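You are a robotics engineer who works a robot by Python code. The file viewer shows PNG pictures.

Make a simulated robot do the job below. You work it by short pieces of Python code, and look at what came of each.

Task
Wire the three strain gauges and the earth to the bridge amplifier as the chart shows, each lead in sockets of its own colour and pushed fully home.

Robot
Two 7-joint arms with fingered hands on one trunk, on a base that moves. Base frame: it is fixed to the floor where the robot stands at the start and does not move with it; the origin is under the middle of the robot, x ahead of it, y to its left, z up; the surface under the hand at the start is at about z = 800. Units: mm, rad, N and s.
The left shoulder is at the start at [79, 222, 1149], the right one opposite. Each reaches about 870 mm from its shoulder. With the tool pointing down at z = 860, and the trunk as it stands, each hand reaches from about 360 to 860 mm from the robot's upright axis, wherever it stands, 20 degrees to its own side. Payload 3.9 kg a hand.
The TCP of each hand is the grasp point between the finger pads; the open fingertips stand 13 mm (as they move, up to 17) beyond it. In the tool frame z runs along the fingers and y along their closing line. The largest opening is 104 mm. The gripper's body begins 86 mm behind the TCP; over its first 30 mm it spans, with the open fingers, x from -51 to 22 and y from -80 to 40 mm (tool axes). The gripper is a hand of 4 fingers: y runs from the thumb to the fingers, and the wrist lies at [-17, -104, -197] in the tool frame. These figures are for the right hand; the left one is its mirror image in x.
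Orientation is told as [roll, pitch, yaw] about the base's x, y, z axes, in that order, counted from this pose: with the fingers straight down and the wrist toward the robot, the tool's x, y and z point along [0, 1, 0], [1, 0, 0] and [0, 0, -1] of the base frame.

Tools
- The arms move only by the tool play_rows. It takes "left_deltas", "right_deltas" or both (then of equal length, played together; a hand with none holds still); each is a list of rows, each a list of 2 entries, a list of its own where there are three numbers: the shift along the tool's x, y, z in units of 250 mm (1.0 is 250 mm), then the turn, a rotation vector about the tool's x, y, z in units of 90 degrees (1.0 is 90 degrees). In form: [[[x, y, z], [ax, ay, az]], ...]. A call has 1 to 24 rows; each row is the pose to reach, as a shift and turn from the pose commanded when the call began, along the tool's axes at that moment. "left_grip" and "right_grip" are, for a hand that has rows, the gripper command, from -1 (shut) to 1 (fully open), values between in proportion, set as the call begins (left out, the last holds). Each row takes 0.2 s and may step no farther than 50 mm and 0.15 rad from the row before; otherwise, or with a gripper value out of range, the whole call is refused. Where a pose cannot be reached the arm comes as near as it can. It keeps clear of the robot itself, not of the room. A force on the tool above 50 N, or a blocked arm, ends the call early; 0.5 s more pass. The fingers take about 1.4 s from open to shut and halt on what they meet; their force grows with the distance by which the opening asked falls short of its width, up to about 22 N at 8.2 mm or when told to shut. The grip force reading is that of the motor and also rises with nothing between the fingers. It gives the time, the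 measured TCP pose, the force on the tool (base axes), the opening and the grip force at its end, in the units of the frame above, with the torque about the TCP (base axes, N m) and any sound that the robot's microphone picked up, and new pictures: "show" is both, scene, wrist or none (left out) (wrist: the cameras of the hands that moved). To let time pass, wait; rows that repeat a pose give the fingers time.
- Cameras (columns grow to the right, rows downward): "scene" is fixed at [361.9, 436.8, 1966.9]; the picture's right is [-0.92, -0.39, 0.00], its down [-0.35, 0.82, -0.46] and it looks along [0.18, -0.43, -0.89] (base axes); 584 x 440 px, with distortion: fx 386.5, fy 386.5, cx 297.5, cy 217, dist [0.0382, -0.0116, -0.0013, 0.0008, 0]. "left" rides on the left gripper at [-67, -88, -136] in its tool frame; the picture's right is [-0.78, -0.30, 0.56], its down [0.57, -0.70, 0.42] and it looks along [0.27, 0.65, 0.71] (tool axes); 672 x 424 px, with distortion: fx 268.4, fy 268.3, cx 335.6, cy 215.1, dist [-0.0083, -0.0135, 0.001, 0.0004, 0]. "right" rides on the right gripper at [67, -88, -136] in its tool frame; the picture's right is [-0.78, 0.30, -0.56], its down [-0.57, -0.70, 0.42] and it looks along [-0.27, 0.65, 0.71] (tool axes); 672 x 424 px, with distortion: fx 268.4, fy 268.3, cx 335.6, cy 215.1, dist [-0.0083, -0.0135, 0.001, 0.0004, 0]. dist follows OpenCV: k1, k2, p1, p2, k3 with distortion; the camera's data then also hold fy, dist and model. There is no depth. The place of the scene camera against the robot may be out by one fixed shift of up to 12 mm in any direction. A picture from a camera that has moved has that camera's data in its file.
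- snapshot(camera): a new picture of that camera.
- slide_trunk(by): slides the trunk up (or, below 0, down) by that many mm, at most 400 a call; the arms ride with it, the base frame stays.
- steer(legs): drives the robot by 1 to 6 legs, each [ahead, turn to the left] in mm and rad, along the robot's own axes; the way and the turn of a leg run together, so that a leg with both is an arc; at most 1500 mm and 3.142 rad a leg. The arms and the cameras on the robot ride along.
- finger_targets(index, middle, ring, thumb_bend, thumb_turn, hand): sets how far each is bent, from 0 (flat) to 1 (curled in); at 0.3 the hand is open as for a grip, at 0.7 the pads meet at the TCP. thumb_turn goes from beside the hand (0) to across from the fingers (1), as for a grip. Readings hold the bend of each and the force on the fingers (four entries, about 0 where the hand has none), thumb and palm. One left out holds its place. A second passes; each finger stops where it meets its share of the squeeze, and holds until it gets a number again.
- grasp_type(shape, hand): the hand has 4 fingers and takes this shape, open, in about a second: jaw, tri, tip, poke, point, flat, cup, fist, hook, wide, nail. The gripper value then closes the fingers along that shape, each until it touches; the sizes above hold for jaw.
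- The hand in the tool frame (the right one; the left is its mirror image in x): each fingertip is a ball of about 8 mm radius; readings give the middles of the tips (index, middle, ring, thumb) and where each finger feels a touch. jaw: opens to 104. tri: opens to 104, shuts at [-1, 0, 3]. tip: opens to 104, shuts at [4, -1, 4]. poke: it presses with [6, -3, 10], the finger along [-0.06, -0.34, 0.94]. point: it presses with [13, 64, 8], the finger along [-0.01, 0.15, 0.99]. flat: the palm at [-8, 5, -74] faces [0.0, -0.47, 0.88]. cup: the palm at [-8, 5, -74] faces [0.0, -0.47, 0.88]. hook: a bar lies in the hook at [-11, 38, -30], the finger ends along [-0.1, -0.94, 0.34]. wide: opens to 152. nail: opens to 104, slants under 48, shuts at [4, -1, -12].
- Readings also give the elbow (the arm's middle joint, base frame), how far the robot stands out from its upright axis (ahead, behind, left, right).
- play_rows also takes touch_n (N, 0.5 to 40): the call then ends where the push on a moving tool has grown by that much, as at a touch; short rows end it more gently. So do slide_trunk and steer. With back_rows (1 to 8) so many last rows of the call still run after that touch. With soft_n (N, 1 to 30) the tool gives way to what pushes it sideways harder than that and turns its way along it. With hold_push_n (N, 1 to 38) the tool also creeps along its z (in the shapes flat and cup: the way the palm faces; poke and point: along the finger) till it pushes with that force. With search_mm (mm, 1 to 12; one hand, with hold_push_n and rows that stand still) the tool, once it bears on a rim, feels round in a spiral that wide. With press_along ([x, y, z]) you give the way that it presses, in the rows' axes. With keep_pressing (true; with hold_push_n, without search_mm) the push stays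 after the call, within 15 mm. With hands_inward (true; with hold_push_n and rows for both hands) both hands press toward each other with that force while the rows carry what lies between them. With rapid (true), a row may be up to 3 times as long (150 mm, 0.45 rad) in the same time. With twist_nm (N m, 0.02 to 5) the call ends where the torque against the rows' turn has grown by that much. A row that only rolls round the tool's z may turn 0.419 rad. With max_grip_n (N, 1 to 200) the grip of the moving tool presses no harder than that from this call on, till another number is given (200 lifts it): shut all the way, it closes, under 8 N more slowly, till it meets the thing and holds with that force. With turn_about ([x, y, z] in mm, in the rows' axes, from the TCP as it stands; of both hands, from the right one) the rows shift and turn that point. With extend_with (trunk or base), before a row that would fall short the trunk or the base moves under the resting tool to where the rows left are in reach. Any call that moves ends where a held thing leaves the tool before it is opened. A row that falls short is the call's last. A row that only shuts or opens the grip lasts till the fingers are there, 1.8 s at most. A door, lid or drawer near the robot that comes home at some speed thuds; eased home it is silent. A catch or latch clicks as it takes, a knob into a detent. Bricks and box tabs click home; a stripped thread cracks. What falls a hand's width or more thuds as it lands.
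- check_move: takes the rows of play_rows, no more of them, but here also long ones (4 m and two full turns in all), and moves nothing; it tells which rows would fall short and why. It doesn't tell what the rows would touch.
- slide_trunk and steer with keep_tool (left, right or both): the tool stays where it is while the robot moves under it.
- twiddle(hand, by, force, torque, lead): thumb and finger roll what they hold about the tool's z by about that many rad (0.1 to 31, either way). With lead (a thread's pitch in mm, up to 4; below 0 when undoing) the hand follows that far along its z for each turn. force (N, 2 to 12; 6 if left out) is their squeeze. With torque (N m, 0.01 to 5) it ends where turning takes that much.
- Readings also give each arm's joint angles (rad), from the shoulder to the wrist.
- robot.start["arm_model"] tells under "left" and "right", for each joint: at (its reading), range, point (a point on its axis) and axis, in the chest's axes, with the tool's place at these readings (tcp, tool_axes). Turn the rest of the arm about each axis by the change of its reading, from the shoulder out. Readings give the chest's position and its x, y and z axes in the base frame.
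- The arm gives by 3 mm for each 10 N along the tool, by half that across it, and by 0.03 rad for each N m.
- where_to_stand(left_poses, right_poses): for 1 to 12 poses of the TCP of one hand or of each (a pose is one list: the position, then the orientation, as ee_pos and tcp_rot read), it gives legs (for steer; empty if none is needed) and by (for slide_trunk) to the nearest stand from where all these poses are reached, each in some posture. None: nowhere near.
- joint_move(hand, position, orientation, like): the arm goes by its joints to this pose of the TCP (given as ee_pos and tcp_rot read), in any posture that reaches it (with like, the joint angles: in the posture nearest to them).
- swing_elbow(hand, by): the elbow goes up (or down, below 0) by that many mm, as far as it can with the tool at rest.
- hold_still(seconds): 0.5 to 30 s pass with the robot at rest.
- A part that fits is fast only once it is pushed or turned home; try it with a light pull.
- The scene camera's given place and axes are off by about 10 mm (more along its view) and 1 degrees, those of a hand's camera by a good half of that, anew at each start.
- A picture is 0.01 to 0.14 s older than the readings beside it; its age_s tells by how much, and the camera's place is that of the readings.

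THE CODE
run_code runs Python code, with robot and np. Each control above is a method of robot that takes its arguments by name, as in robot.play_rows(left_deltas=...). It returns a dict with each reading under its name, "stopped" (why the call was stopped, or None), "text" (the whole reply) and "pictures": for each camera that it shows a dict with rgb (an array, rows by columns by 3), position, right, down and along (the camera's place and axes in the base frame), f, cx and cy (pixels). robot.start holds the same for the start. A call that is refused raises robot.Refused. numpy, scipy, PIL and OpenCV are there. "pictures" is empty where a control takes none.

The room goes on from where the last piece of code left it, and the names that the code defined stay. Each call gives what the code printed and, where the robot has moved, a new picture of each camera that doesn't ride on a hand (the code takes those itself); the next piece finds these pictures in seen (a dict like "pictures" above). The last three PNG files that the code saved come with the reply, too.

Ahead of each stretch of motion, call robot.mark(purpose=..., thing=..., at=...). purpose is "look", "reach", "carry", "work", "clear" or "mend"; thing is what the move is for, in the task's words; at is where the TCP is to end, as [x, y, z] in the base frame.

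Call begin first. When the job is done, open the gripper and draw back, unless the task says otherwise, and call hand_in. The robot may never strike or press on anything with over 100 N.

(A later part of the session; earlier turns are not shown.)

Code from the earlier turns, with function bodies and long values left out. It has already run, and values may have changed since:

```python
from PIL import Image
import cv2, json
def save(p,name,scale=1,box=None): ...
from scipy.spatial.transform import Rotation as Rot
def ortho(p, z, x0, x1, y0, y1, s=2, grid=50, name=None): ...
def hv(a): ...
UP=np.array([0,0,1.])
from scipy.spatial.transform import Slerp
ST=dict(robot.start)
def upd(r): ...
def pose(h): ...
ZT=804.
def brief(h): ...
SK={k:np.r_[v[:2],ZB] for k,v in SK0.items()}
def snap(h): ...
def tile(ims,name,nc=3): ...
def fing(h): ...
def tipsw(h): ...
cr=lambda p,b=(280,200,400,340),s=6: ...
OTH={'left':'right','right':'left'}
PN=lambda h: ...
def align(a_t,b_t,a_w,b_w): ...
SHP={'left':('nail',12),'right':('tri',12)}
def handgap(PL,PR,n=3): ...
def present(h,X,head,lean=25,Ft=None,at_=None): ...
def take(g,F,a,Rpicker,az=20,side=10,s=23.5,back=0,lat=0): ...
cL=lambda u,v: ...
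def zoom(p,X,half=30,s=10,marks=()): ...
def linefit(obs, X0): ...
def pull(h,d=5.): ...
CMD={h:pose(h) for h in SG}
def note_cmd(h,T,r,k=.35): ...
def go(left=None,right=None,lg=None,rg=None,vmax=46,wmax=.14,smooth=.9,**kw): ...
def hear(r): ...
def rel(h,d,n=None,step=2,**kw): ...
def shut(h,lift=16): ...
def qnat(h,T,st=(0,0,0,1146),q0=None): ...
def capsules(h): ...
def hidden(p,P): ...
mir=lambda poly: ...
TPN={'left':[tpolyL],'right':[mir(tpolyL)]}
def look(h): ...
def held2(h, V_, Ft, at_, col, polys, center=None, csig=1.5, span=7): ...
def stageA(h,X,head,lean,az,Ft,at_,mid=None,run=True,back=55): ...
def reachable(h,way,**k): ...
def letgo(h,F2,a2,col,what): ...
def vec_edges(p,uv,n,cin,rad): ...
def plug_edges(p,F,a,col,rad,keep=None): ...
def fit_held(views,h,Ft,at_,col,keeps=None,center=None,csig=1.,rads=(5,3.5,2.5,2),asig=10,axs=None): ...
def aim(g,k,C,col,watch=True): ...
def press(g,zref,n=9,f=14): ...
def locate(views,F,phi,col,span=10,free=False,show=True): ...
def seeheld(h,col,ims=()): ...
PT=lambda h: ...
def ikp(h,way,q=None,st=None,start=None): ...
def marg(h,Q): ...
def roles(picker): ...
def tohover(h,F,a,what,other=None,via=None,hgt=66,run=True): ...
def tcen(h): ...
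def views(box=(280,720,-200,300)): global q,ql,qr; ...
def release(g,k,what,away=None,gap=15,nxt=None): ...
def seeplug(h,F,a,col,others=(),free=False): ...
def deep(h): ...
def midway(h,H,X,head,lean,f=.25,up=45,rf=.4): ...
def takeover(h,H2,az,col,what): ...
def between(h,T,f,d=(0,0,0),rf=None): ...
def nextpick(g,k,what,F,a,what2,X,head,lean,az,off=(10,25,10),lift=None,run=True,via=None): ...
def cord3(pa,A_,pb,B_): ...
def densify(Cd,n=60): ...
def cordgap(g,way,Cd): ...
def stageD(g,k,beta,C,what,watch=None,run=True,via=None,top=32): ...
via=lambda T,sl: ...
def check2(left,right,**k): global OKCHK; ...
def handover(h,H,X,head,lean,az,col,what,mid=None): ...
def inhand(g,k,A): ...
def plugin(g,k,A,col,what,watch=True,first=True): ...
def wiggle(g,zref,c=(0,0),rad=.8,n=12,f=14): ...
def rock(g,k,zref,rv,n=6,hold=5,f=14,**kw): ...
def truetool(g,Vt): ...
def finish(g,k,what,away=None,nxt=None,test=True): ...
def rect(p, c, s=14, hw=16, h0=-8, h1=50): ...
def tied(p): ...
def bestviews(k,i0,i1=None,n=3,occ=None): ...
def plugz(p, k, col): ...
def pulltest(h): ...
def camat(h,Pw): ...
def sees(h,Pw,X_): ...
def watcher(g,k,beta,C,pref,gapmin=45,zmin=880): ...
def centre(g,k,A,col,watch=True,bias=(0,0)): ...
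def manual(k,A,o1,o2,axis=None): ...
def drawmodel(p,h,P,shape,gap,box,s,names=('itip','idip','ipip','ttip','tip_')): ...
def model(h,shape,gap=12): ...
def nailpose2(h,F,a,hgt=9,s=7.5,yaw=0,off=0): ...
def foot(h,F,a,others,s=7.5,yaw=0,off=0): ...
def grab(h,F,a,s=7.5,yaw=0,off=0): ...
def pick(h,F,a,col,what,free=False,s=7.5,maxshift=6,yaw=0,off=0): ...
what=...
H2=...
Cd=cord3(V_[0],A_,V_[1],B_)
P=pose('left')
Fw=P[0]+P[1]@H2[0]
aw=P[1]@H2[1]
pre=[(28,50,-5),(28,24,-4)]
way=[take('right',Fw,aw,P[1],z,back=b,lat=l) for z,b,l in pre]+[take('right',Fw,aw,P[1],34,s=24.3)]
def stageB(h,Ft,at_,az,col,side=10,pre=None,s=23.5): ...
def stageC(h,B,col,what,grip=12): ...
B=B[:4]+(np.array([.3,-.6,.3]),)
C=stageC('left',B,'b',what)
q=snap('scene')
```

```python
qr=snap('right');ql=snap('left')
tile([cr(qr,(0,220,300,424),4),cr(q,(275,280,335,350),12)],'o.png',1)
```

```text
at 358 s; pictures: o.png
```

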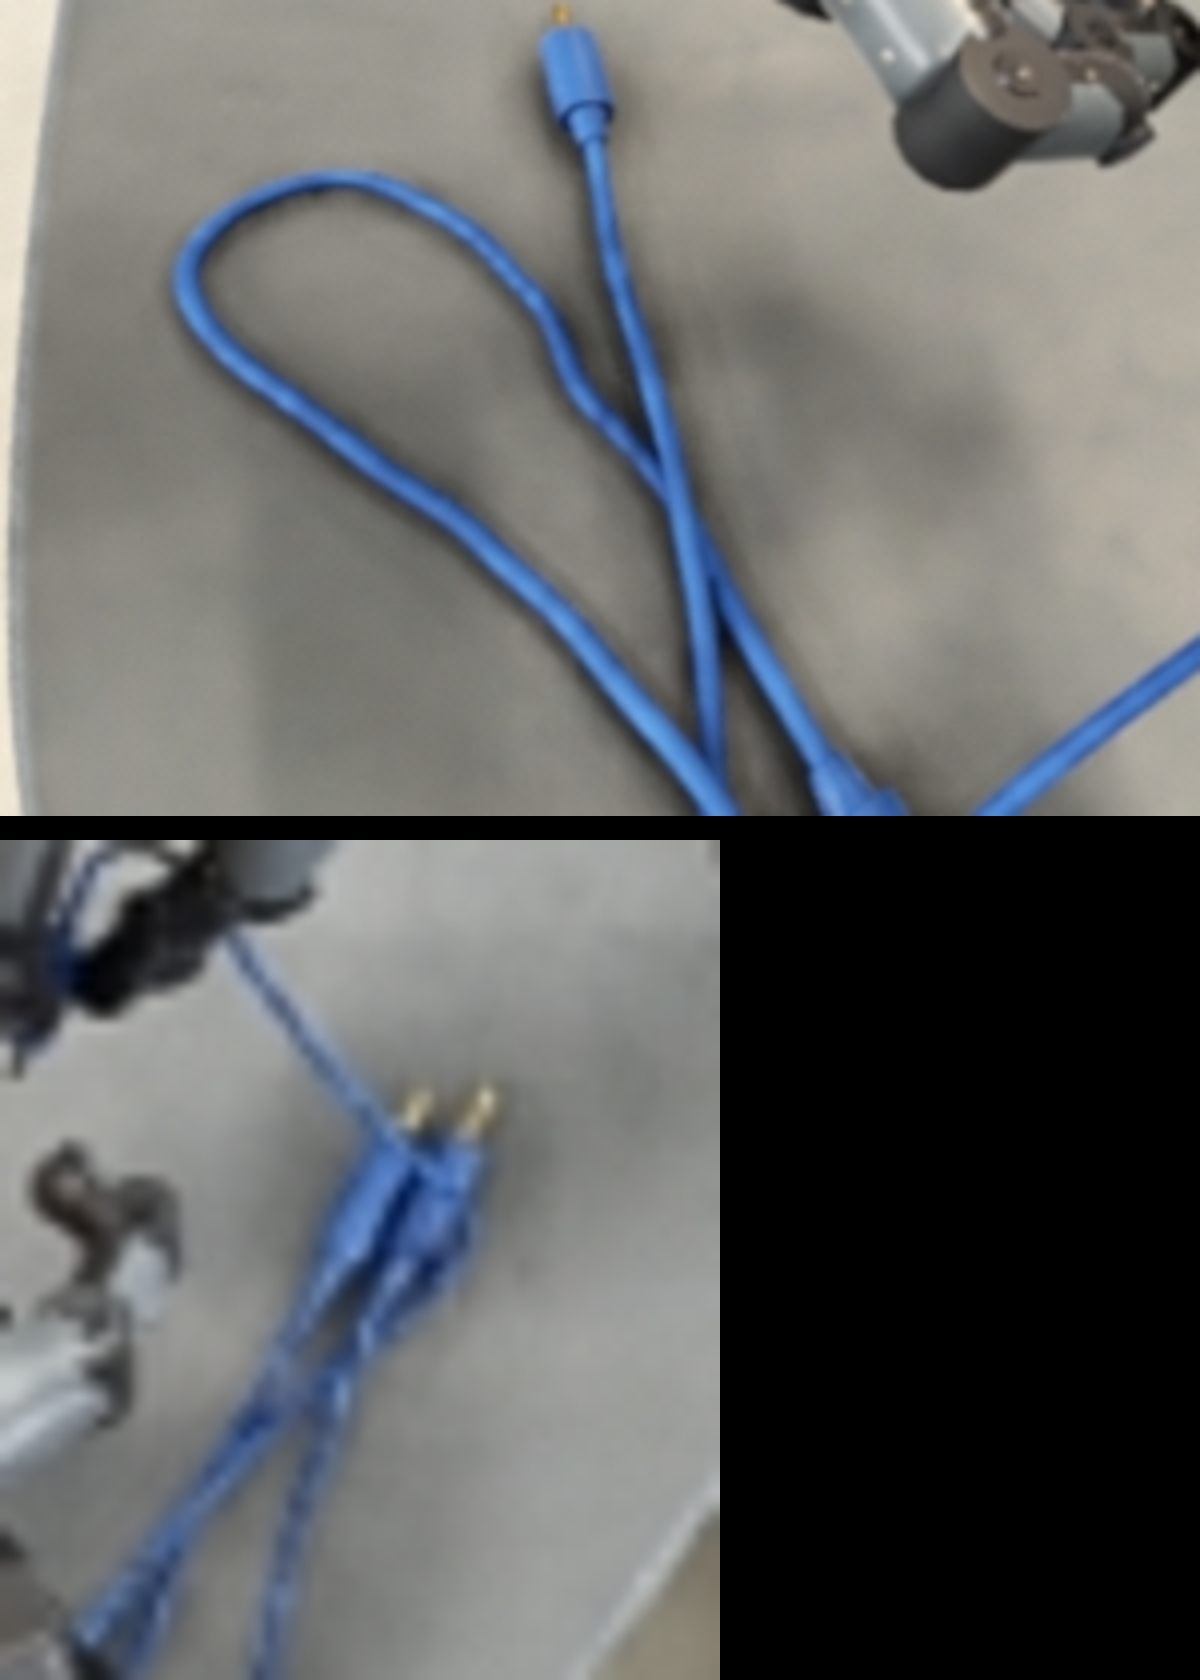

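```python
via=lambda T,sl:[(np.array([600,160,950.]),sl(.6).as_matrix())]
stageD('right','Bb',22,C,what,via=via,top=34)
A=aim('right','Bb',C,'b')
```

```text
left 7 rows {}
right 7 rows {}
hands (24.2, 'itip', 'itip') 0
['every row is in reach']
right 1 rows {'boxes': (14.6, 'tn1', 0), 'plugCb': (21.8, 'rdip', 0)}
watcher sees socket at [340.28 155.63] dist 321 heading -38 elev 34
right t 359.5 stop: None p [691.0, 147.2, 900.3] F [0.9, 0.3, 0.4] T [0.02, -0.02, -0.01] gap 3.1 grip 8.4 ff [5.7, 4.9, 0.1, 0.1, 7.3, 0.0] q [1.73, 0.154, -1.731, 0.695, -1.693, 0.869, -2.176]
   err [ 0.57 -1.82  0.99] [ 0.19 -0.24  0.05]
right bend [0.7, 0.68, 1.0, 0.69, 1.0] ff [5.7, 4.9, 0.1, 0.1, 7.3, 0.0] tips [6.5, 6.3, 3.4] [-1.4, -9.2, 2.8] touch [[1.8, 4.4, 4.2], [-6.3, 7.4, 2.4], None, [-1.0, -2.0, 3.1]] gap 3.1 F [-1.49, -1.68, 0.59]
sockets used [5, 7]
held F [-1.27  1.5  29.57] a [ 0.   -0.04  1.  ] tip [-1.24  0.89 46.56] theta 89.9 side -2.1 grip s 23.8
tip - socket [ 1.66 -0.44 10.34] axis [ 0.02  0.01 -1.  ]
at 360 s; pictures: scene, o.png
```

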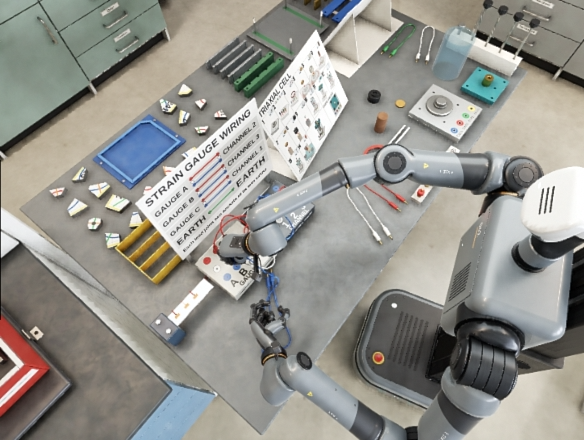

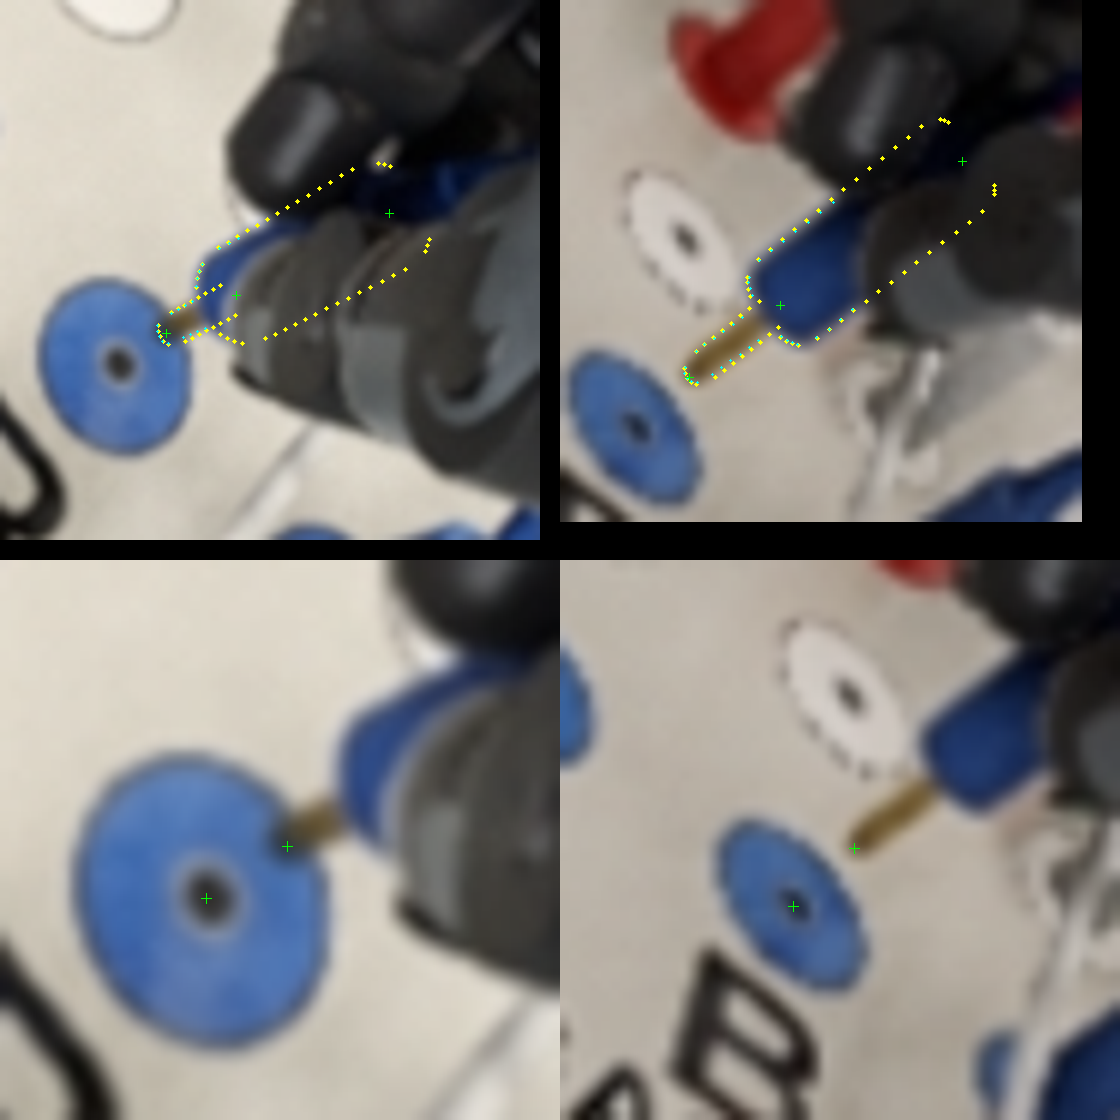

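```python
def seat(g,k,A,col,what,first=True,watch=True,box=(280,720,0,500)):
    zref,ok=plugin(g,k,A,col,what,first=first,watch=watch)
    if zref is not None and not ok and zref-pose(g)[0][2]>7.5:
        Fm=np.array(ST[g+'_mean force'][:2]);ok=wiggle(g,zref,np.clip(.7*Fm,-2,2),rad=0,n=9,f=15)
    print('SNAP' if ok else 'NO SNAP')
    if ok: views(box)
    elif zref is not None: V_=[tied(x) for x in look(g)];tile([zoom(x,SK[k],28,10,[SK[k]]) for x in V_],'o.png')
    return zref,ok
zref,ok=seat('right','Bb',A,'b',what)
```

```text
right t 360.5 stop: None p [690.3, 147.8, 891.6] F [-0.1, 0.3, -0.3] T [0.02, 0.02, -0.01] gap 3.4 grip 7.7 ff [5.7, 4.9, 0.1, 0.0, 7.2, 0.1] q [1.717, 0.138, -1.728, 0.67, -1.684, 0.876, -2.197]
   err [ 0.72 -1.23 -2.25] [ 0.06 -0.03  0.02]
sockets used [5, 8]
held F [-1.2   0.44 28.91] a [-0.03 -0.07  1.  ] tip [-1.67 -0.67 45.87] theta 88.4 side -3.7 grip s 23.9
tip - socket [-1.26 -0.68  2.22] axis [-0.02 -0.03 -1.  ]
right t 362.0 stop: None p [689.0, 149.2, 882.7] F [0.5, -1.0, 1.2] T [-0.04, -0.02, 0.0] gap 3.4 grip 8.1 ff [5.4, 5.4, 0.0, 0.0, 7.5, 0.0] q [1.7, 0.117, -1.731, 0.641, -1.689, 0.866, -2.201]
depth 6.7
right t 364.4 stop: None p [689.9, 149.9, 869.9] F [0.7, -1.1, 7.9] T [-0.03, -0.03, 0.0] gap 3.7 grip 11.9 ff [8.1, 9.1, 0.0, 0.0, 12.0, 0.0] q [1.677, 0.098, -1.742, 0.62, -1.7, 0.845, -2.196]
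  !! ['heard: snap']
depth 19.5
right bend [0.7, 0.68, 1.0, 0.69, 1.0] ff [8.1, 9.1, 0.0, 0.0, 12.0, 0.0] tips [7.6, 5.6, 4.3] [-1.8, -8.3, 1.7] touch [[2.6, 4.9, 3.7], [-7.0, 7.8, 4.0], None, [-2.8, -1.2, 2.6]] gap 3.7 F [-0.05, -0.5, 7.06]
SNAP
at 364 s; pictures: scene, p.png, o.png
```

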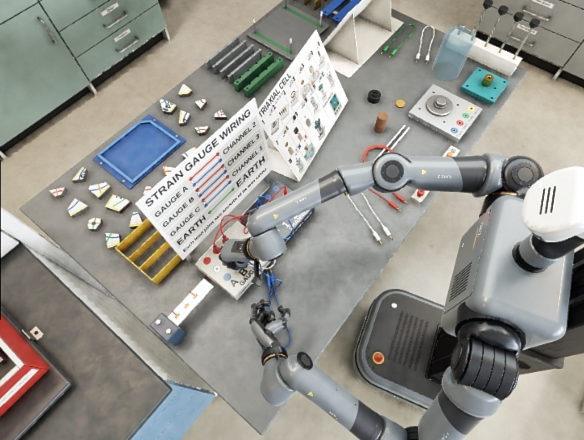

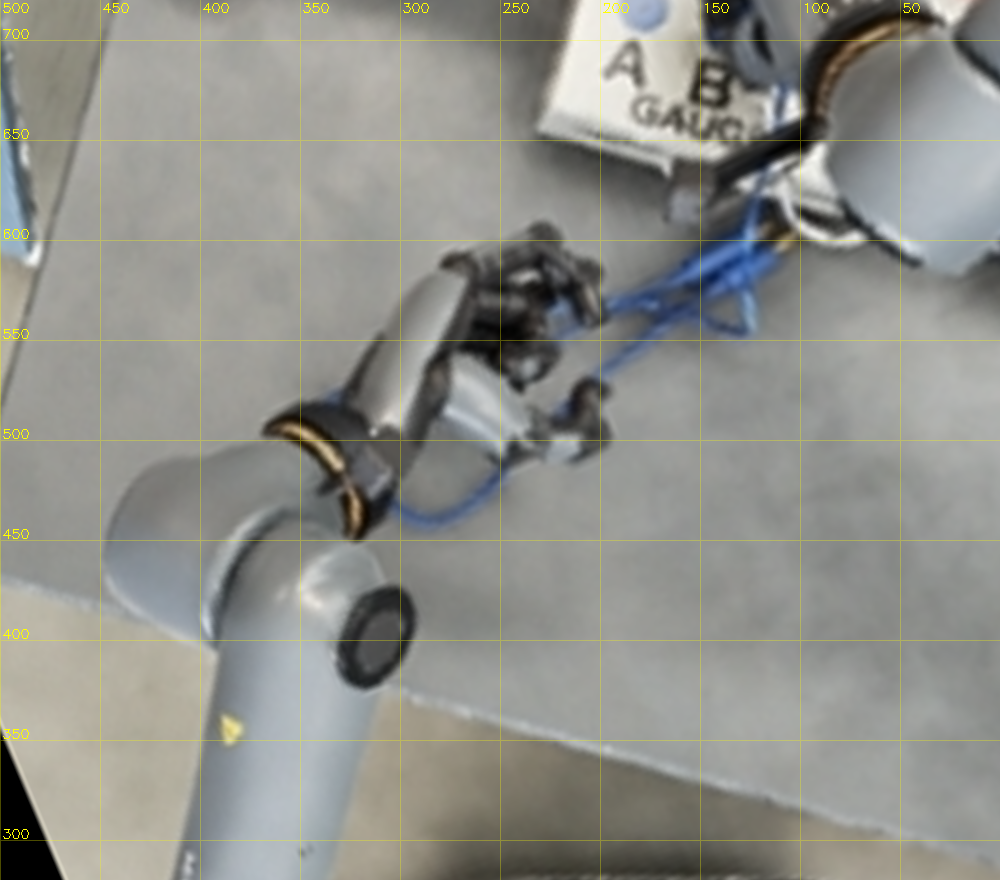

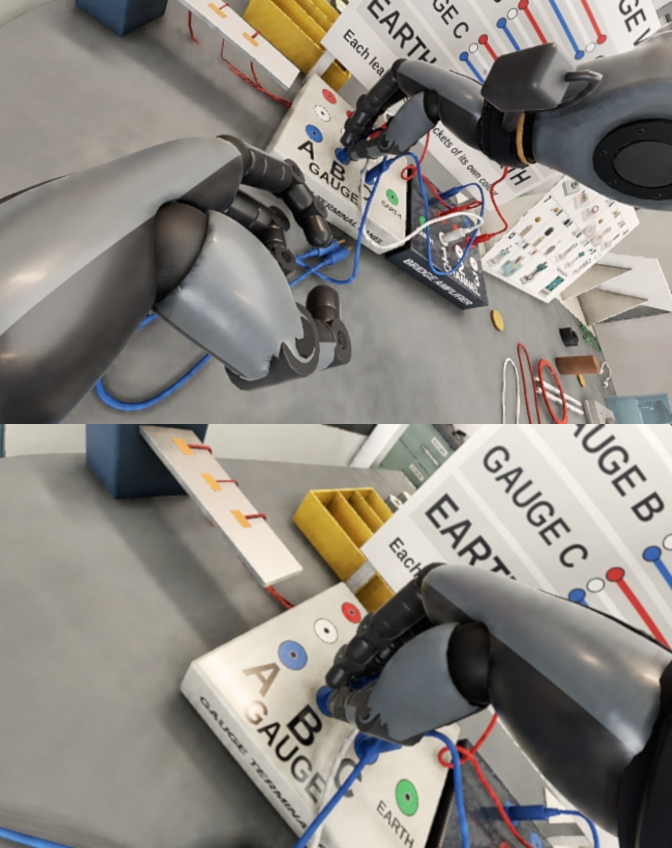

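```python
X=[505,170,900];Pp,Fw,aw=present('left',X,-3,20);TkR=take('right',Fw,aw,Pp[1],34,back=55,lat=12)
p,R=CMD['right'];wait=(TkR[0]+[0,-50,12],TkR[1]);sl=Slerp([0,1],Rot.from_matrix([R,wait[1]]))
away=[(p+[-25,-3,108],sl(.1).as_matrix()),wait]
SHP['right']=('tri',16);check2([CMD['left']],[(p+[0,0,50],R)]+away)
if OKCHK and finish('right','Bb',what,away): views((380,700,50,450))
```

```text
left 8 rows {}
right 8 rows {}
hands (92.1, 'ipip', 'cam') 0
['every row is in reach']
pull: rose 2.4 F [-0.62, -0.55, -4.58]
right bend [0.64, 0.64, 0.95, 0.63, 1.0] ff [0.1, 0.0, 0.0, 0.0, 0.0, 0.0] tips [7.8, 16.5, 3.7] [-0.3, -17.0, 2.3] touch [[2.5, 4.5, 4.3], [-8.3, 8.1, 4.2], None, [-1.9, -2.6, 2.5]] gap 17.5 F [-0.06, -0.33, -1.24]
right t 369.8 stop: None p [507.4, 84.6, 986.0] F [0.2, -0.3, 0.0] T [-0.01, 0.02, 0.03] gap 17.5 grip 0.0 ff [0.1, 0.1, 0.0, 0.0, 0.0, 0.0] q [1.803, 1.009, -1.642, 2.065, -2.389, 0.585, -1.482]
   err [ 0.38  1.7  -0.04] [ 0.04 -0.16 -0.18]
at 370 s; pictures: scene, p.png, o.png
```

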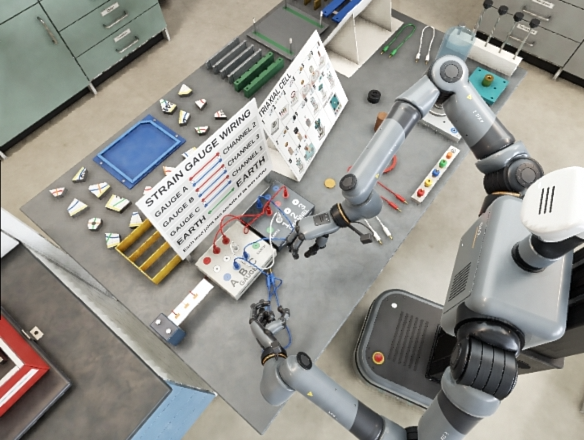

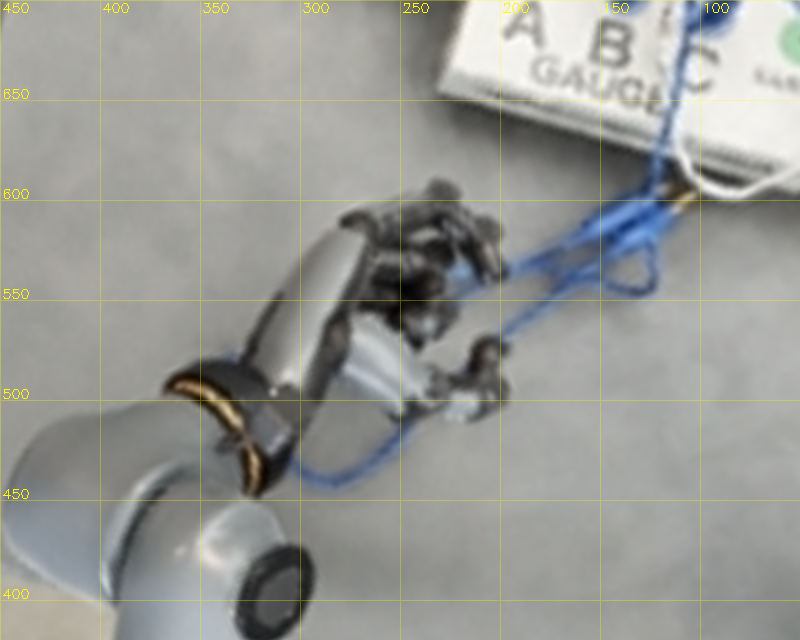

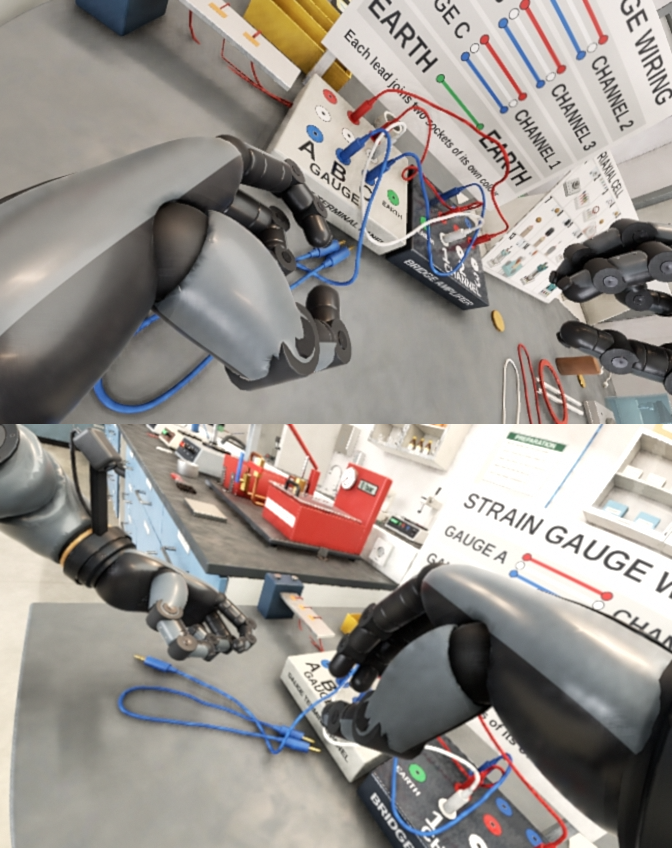

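```python
qrt=tied(qr);ortho(qrt,ZT+4,430,660,60,400,4,50,'p.png');tile([cr(qr,(105,215,345,345),6)],'o.png')
```

```text
at 370 s; pictures: p.png, o.png
```

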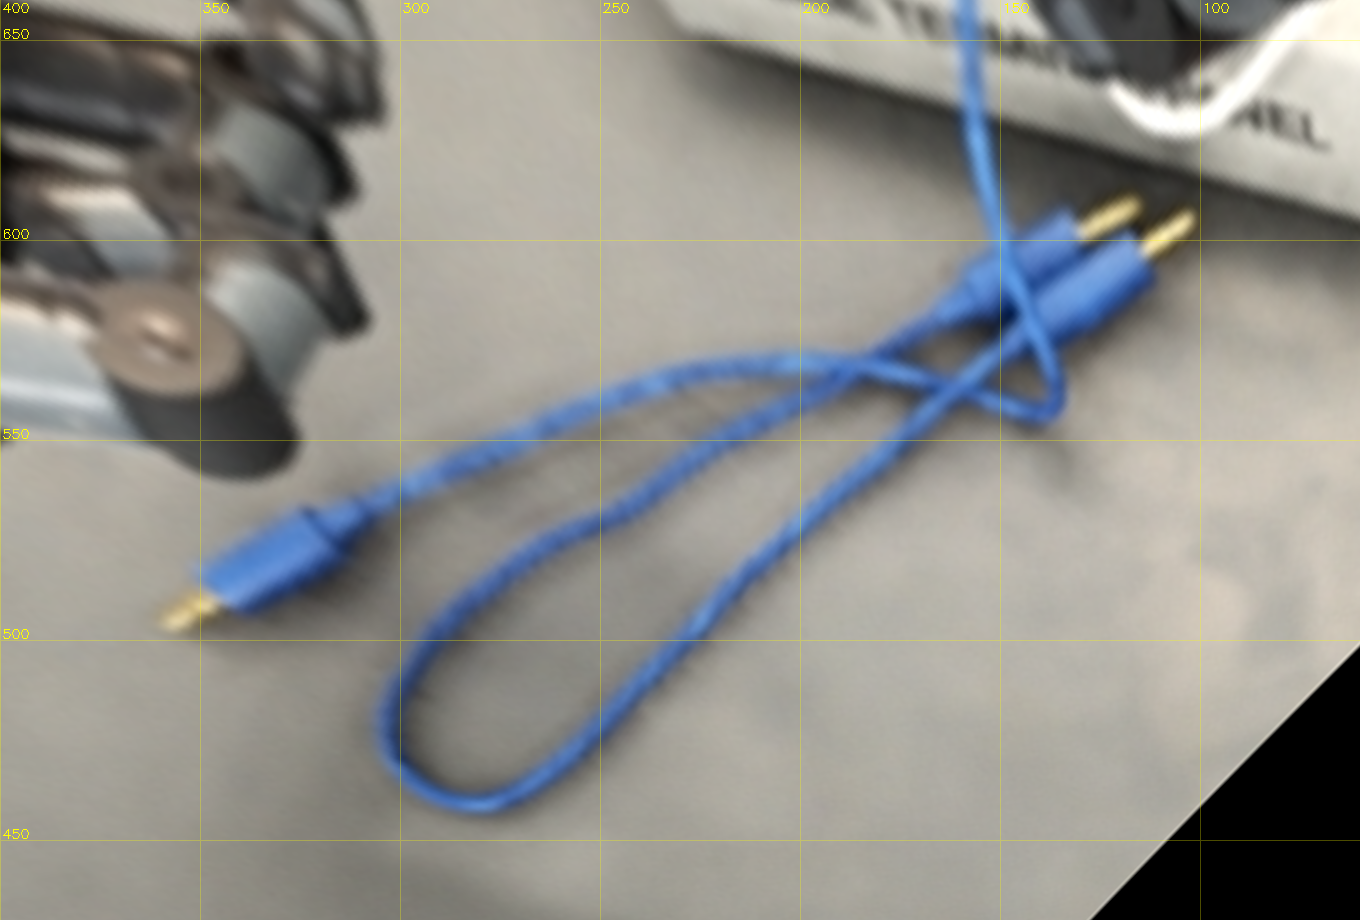

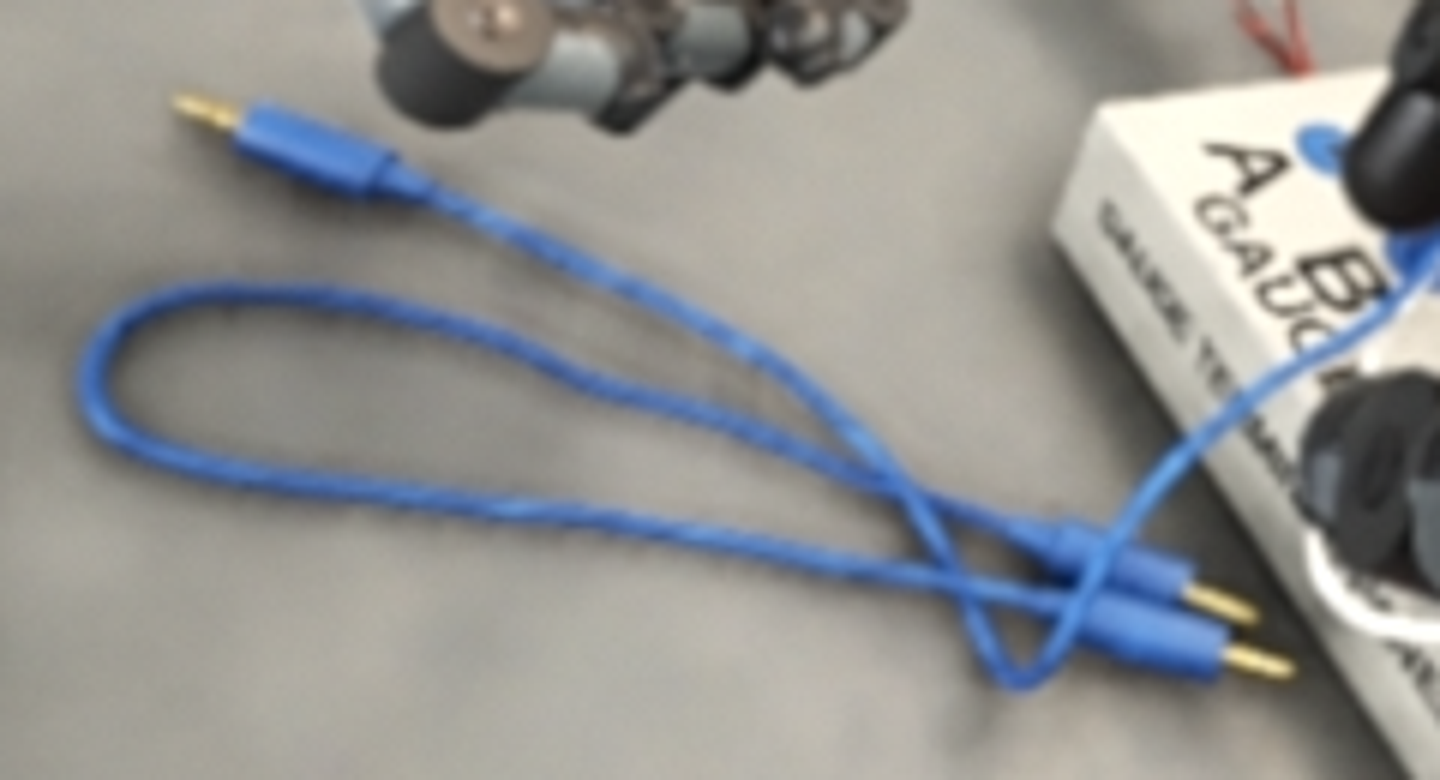

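```python
Rh=align([0,1,0],[0,0,1],hv(-48),-UP);cen=np.array([467,296,ZT+9.])
Th=(cen-Rh@PN('left'),Rh);Te=(Th[0]+111*hv(122),Rh)
SHP['left']=('nail',24);way=[(Th[0]+[25,-20,62],Slerp([0,1],Rot.from_matrix([CMD['left'][1],Rh]))(.7).as_matrix()),(Th[0]+[0,0,32],Rh),(Th[0]+[0,0,10],Rh)]
check2(way+[Th,Te],[CMD['right']]);Q=ikp('left',way+[Th,Te]);print(marg('left',Q),Q[-1])
im=ortho(qrt,ZT+4,380,660,60,440,3,50);Xm,N=model('left','nail',24)
for T in (Th,Te):
    for x,n in zip(Xm,N):
        if n in ('itip','idip','ttip','tip_'): w=T[0]+T[1]@x[:3];cv2.circle(im,(int((440-w[1])*3),int((660-w[0])*3)),int(x[3]*3),(255,0,0),1)
save(im,'o.png') if 'save' in globals() and False else Image.fromarray(im).save('o.png')
```

```text
left 16 rows {'table': (1.1, 'itip', 15)}
right 16 rows {}
hands (138.9, 'tip_', 'itip') 0
['every row is in reach']
m0.39(j4) |q6|min 1.11 e0 [-0.4   0.98  0.25  2.09  1.43 -1.16 -0.72  0.  ]
at 370 s; pictures: scene, o.png
```

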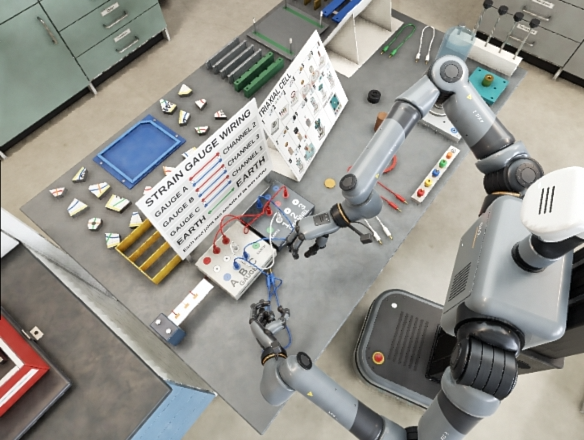

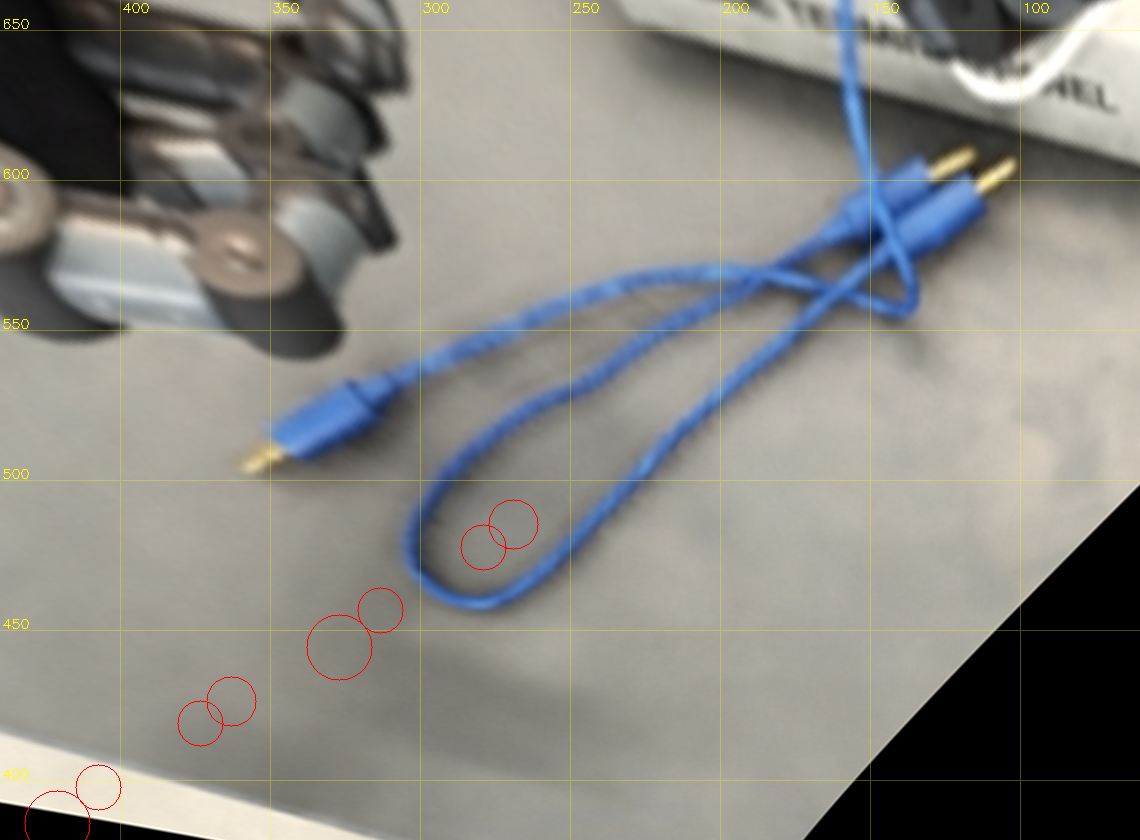

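```python
robot.mark(purpose='mend',thing='third blue lead',at=(Th[0]+111*hv(119)).tolist())
go(left=way,vmax=34,smooth=.6)
rel('left',[0,0,-15],step=3,touch_n=2);fing('left');print(tipsw('left'))
if np.array(tipsw('left'))[:,2].mean()-ZT<11:
    R=pose('left')[1];d=111*hv(119);s_=[.04,.11,.2,.31,.43,.55,.67,.78,.88,.95,1]
    r=upd(robot.play_rows(left_deltas=[[(R.T@d*f/250).tolist(),[0,0,0]] for f in s_],hold_push_n=1.3));brief('left');hear(r);CMD['left']=pose('left')
qr=snap('right');qrt=tied(qr);ortho(qrt,ZT+4,380,660,60,440,3,50,'p.png');ql=snap('left');tile([cr(qr,(60,200,345,345),5),cr(ql,(300,60,672,424),2)],'o.png',1)
```

```text
left t 373.0 stop: None p [471.5, 297.7, 806.2] F [-0.7, -0.2, -0.4] T [0.01, 0.01, -0.02] gap 24.1 grip 0.1 ff [0.0, 0.1, 0.0, 0.0, 0.1, 0.0] q [-0.112, 0.958, -0.047, 2.128, 1.218, -1.157, -0.422]
   err [ 0.54 -0.92  0.23] [ 0.17  0.23 -0.07]
left t 374.5 stop: stopped in row 5 (left hand): the force on the tool changed by as much as was asked; the commanded pose now lies on the row's line, as far along as the tool got p [470.6, 299.0, 795.7] F [0.2, 0.8, 0.8] T [-0.02, 0.01, 0.0] gap 24.0 grip 0.0 ff [1.2, 0.0, 0.0, 0.1, 0.1, 0.0] q [-0.117, 0.949, -0.063, 2.114, 1.204, -1.14, -0.435]
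  !! ["stopped in row 5 (left hand): the force on the tool changed by as much as was asked; the commanded pose now lies on the row's line, as far along as the tool got"]
left bend [0.72, 0.93, 0.95, 0.5, 1.0] ff [1.2, 0.0, 0.0, 0.1, 0.1, 0.0] tips [-8.7, 18.7, -11.6] [-1.0, -19.5, -14.4] touch [[-8.8, 16.1, -4.0], None, None, None] gap 24.0 F [-0.2, -0.05, 0.08]
(array([476.72, 279.27, 807.23]), array([456.83, 312.76, 810.18]))
left t 377.1 stop: None p [417.3, 394.7, 794.9] F [1.1, -0.4, 2.6] T [-0.01, 0.01, 0.03] gap 23.9 grip 0.1 ff [2.0, 0.0, 0.1, 0.1, 0.0, 0.0] q [-0.377, 0.984, 0.243, 2.072, 1.438, -1.175, -0.717]
at 377 s; pictures: scene, p.png, o.png
```

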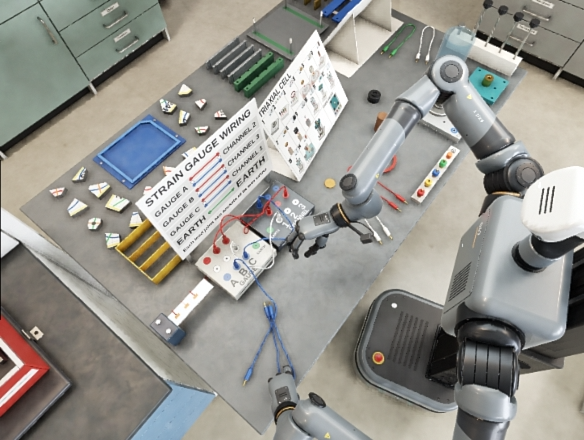

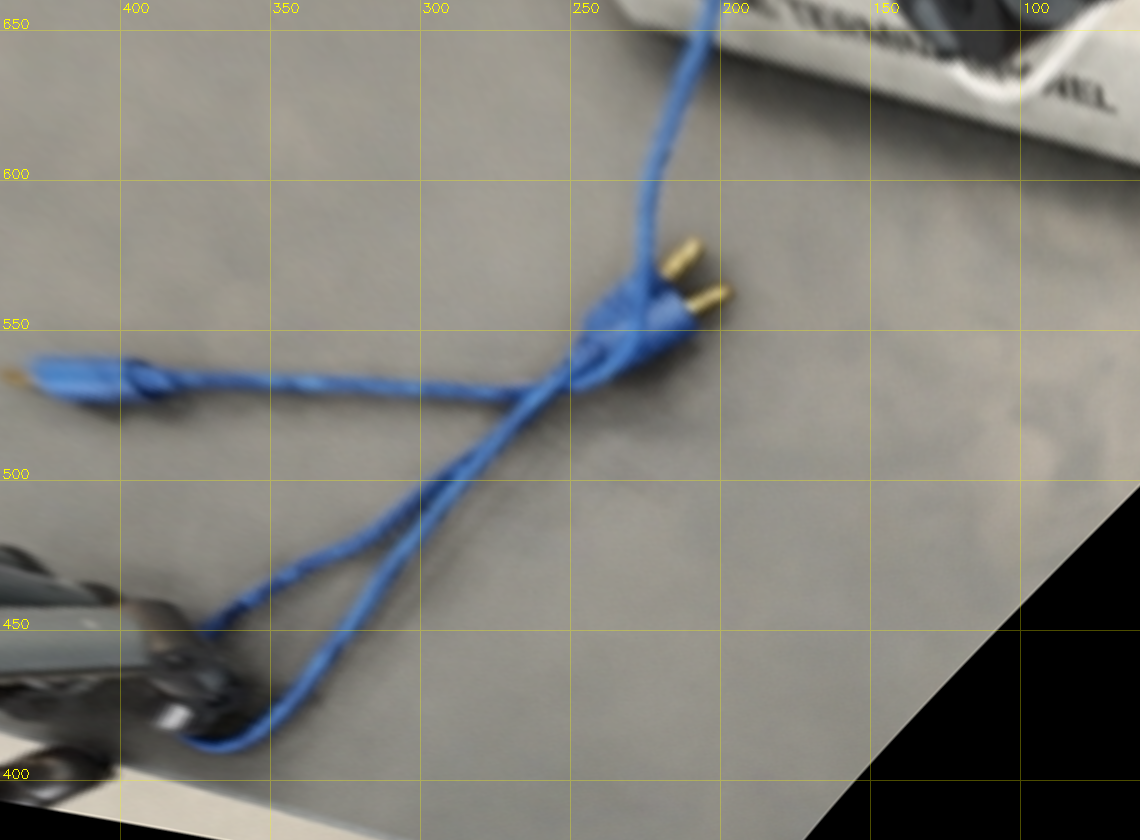

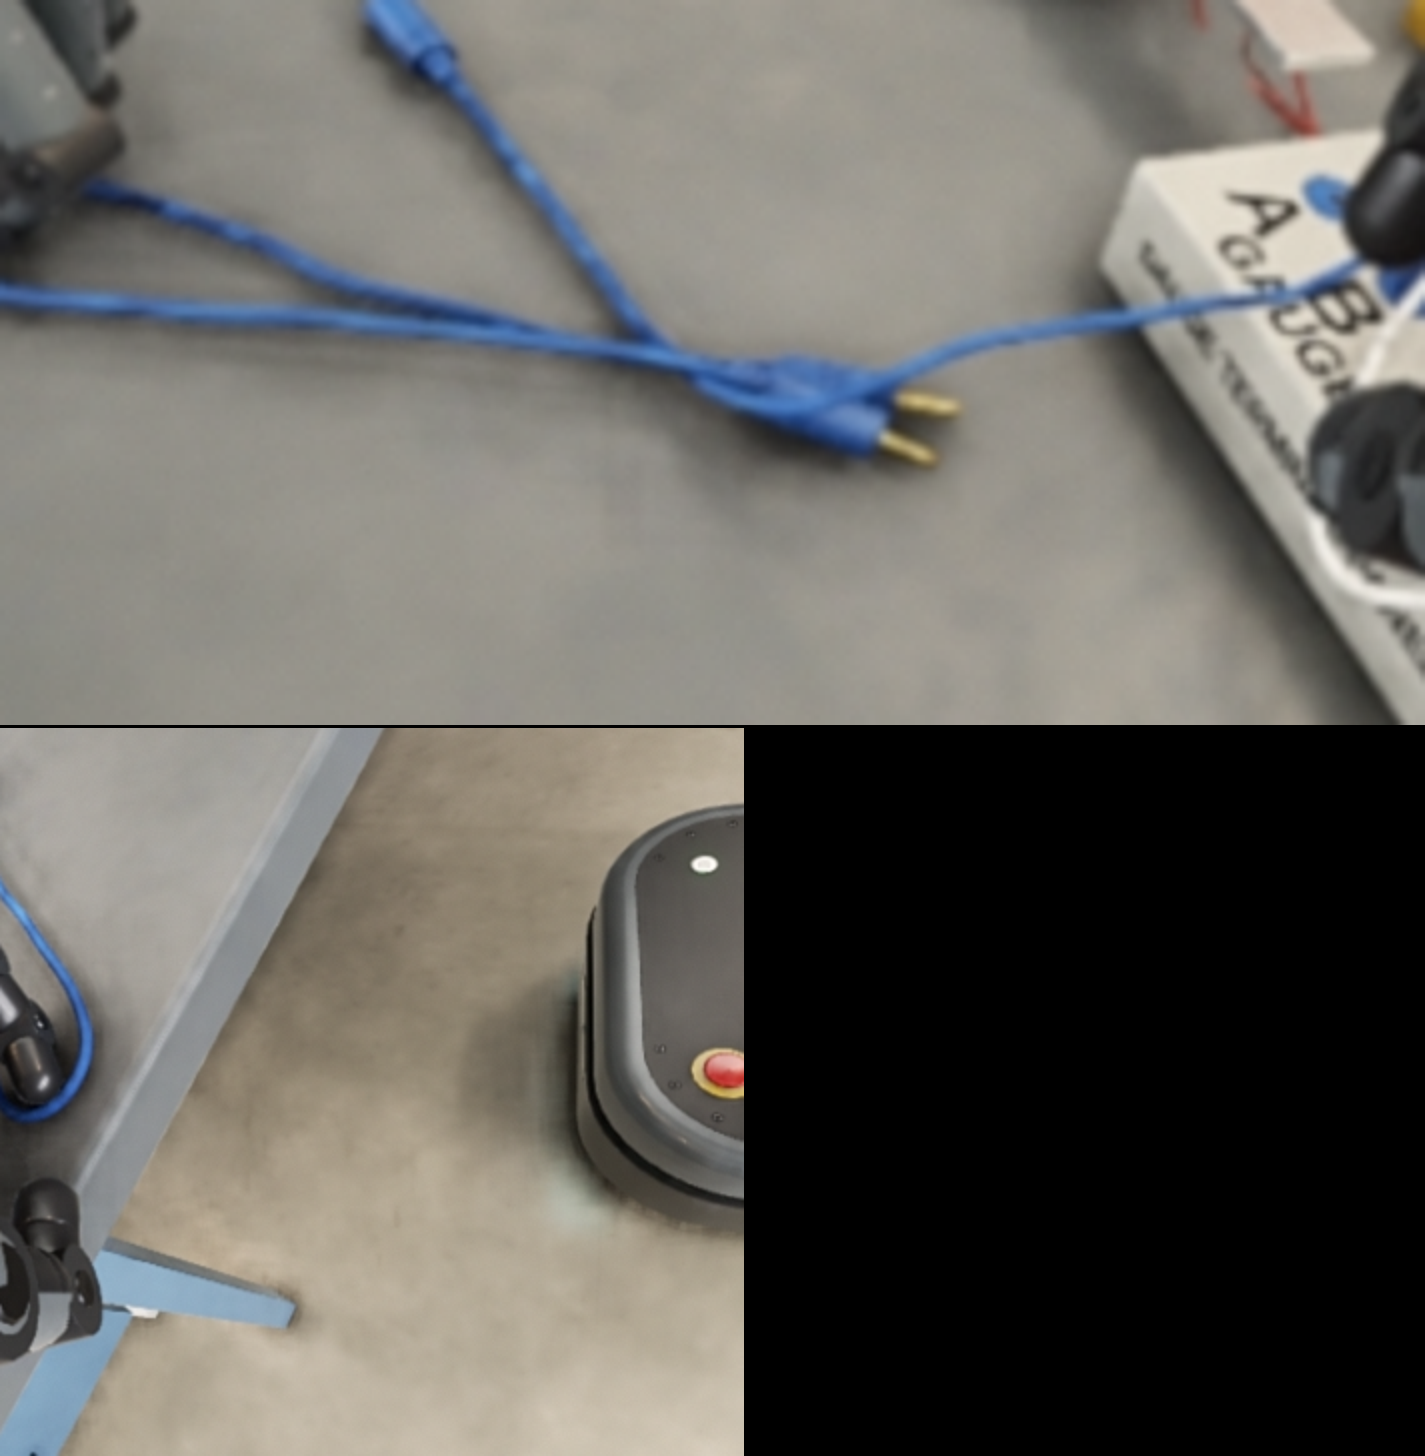

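```python
q=snap('scene');tile([cr(q,(225,245,295,335),10),cr(qr,(180,225,360,315),6)],'o.png',2)
```

```text
at 377 s; pictures: none, as the robot has not moved
```

```python
Image.fromarray(cr(q,(225,245,295,335),10)).save('o.png');Image.fromarray(cr(qr,(180,225,360,315),6)).save('p.png')
```

```text
at 377 s; pictures: o.png, p.png
```

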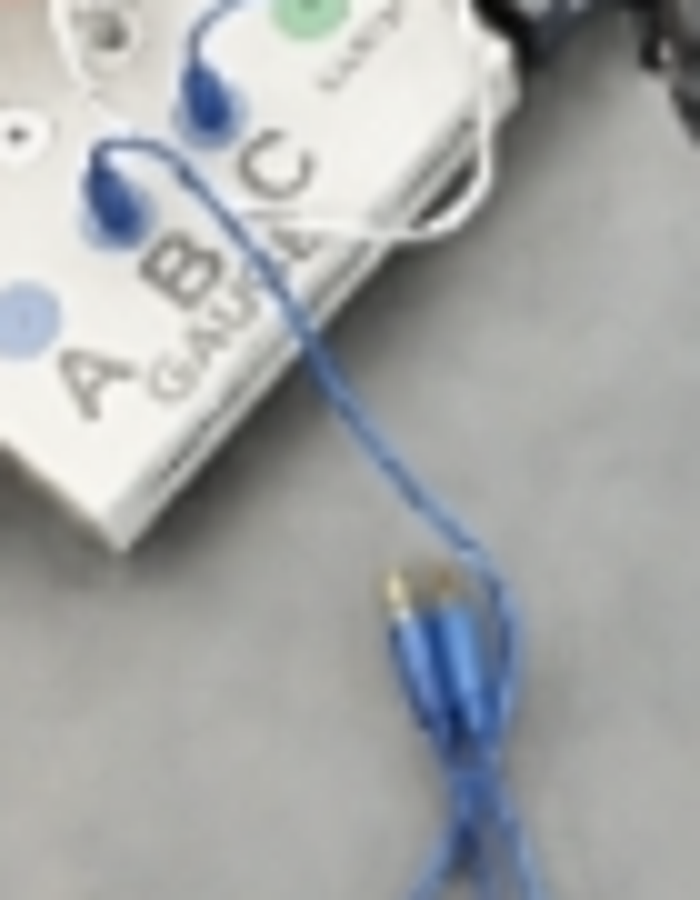

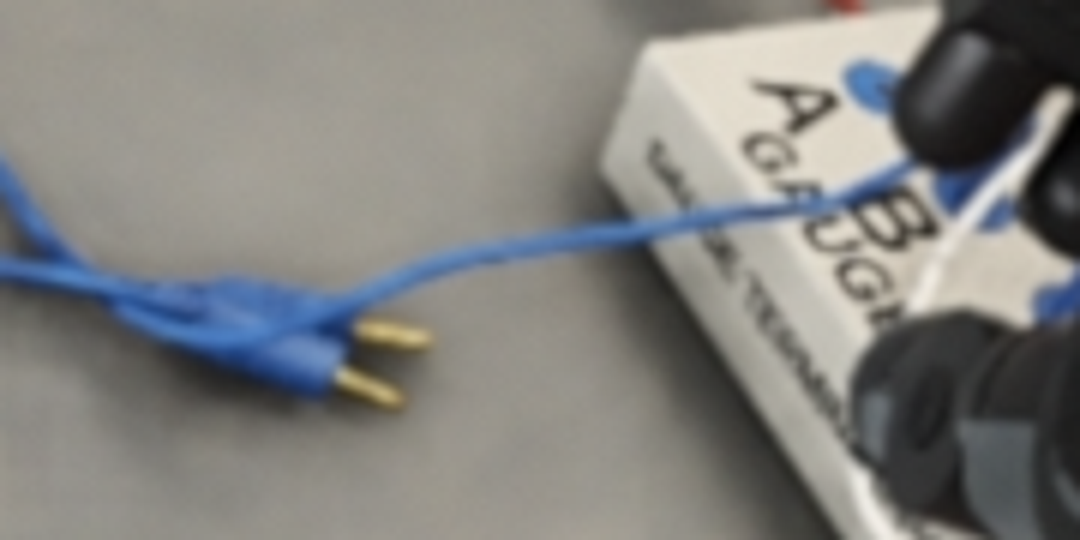

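```python
A_=np.array([(480,775),(500,710),(512,650),(500,590),(470,550),(420,505),(370,440),(320,365),(270,280),(220,215),(170,160)])/10+[225,245]-.5
B_=np.array([(110,300),(150,322),(215,345),(270,332),(330,305),(400,278),(480,252),(600,235),(720,215),(830,200),(905,165)])/6+[180,225]-.5
Cd=cord3(q,A_,qrt,B_);print(Cd-[0,0,ZT,0])
B2n,a2n,i1=locate([qrt,q],[553,211],-62,'b',span=5,free=True);B2f,a2f,i2=locate([qrt,q],[565,218],-50,'b',span=5,free=True);tile(i1+i2,'o.png',4)
```

```text
[[528.39 250.3    6.73   1.05]
 [528.57 232.89  15.93   0.07]
 [531.21 217.21  24.42   0.14]
 [539.5  205.48  38.97   0.09]
 [551.33 199.65  46.32   0.03]
 [569.59 194.05  50.2    0.07]
 [590.46 182.99  53.68   0.33]
 [612.55 169.46  60.38   0.06]
 [635.07 154.16  69.86   0.13]
 [652.81 147.39  74.7    5.78]
 [668.76 144.32  70.17  15.78]]
plug [566.28 218.41 805.21] phi -45.8 tilt -0.5 q 0.83
plug [566.31 218.42 805.19] phi -45.7 tilt -0.3 q 0.82
at 377 s; pictures: none, as the robot has not moved
```

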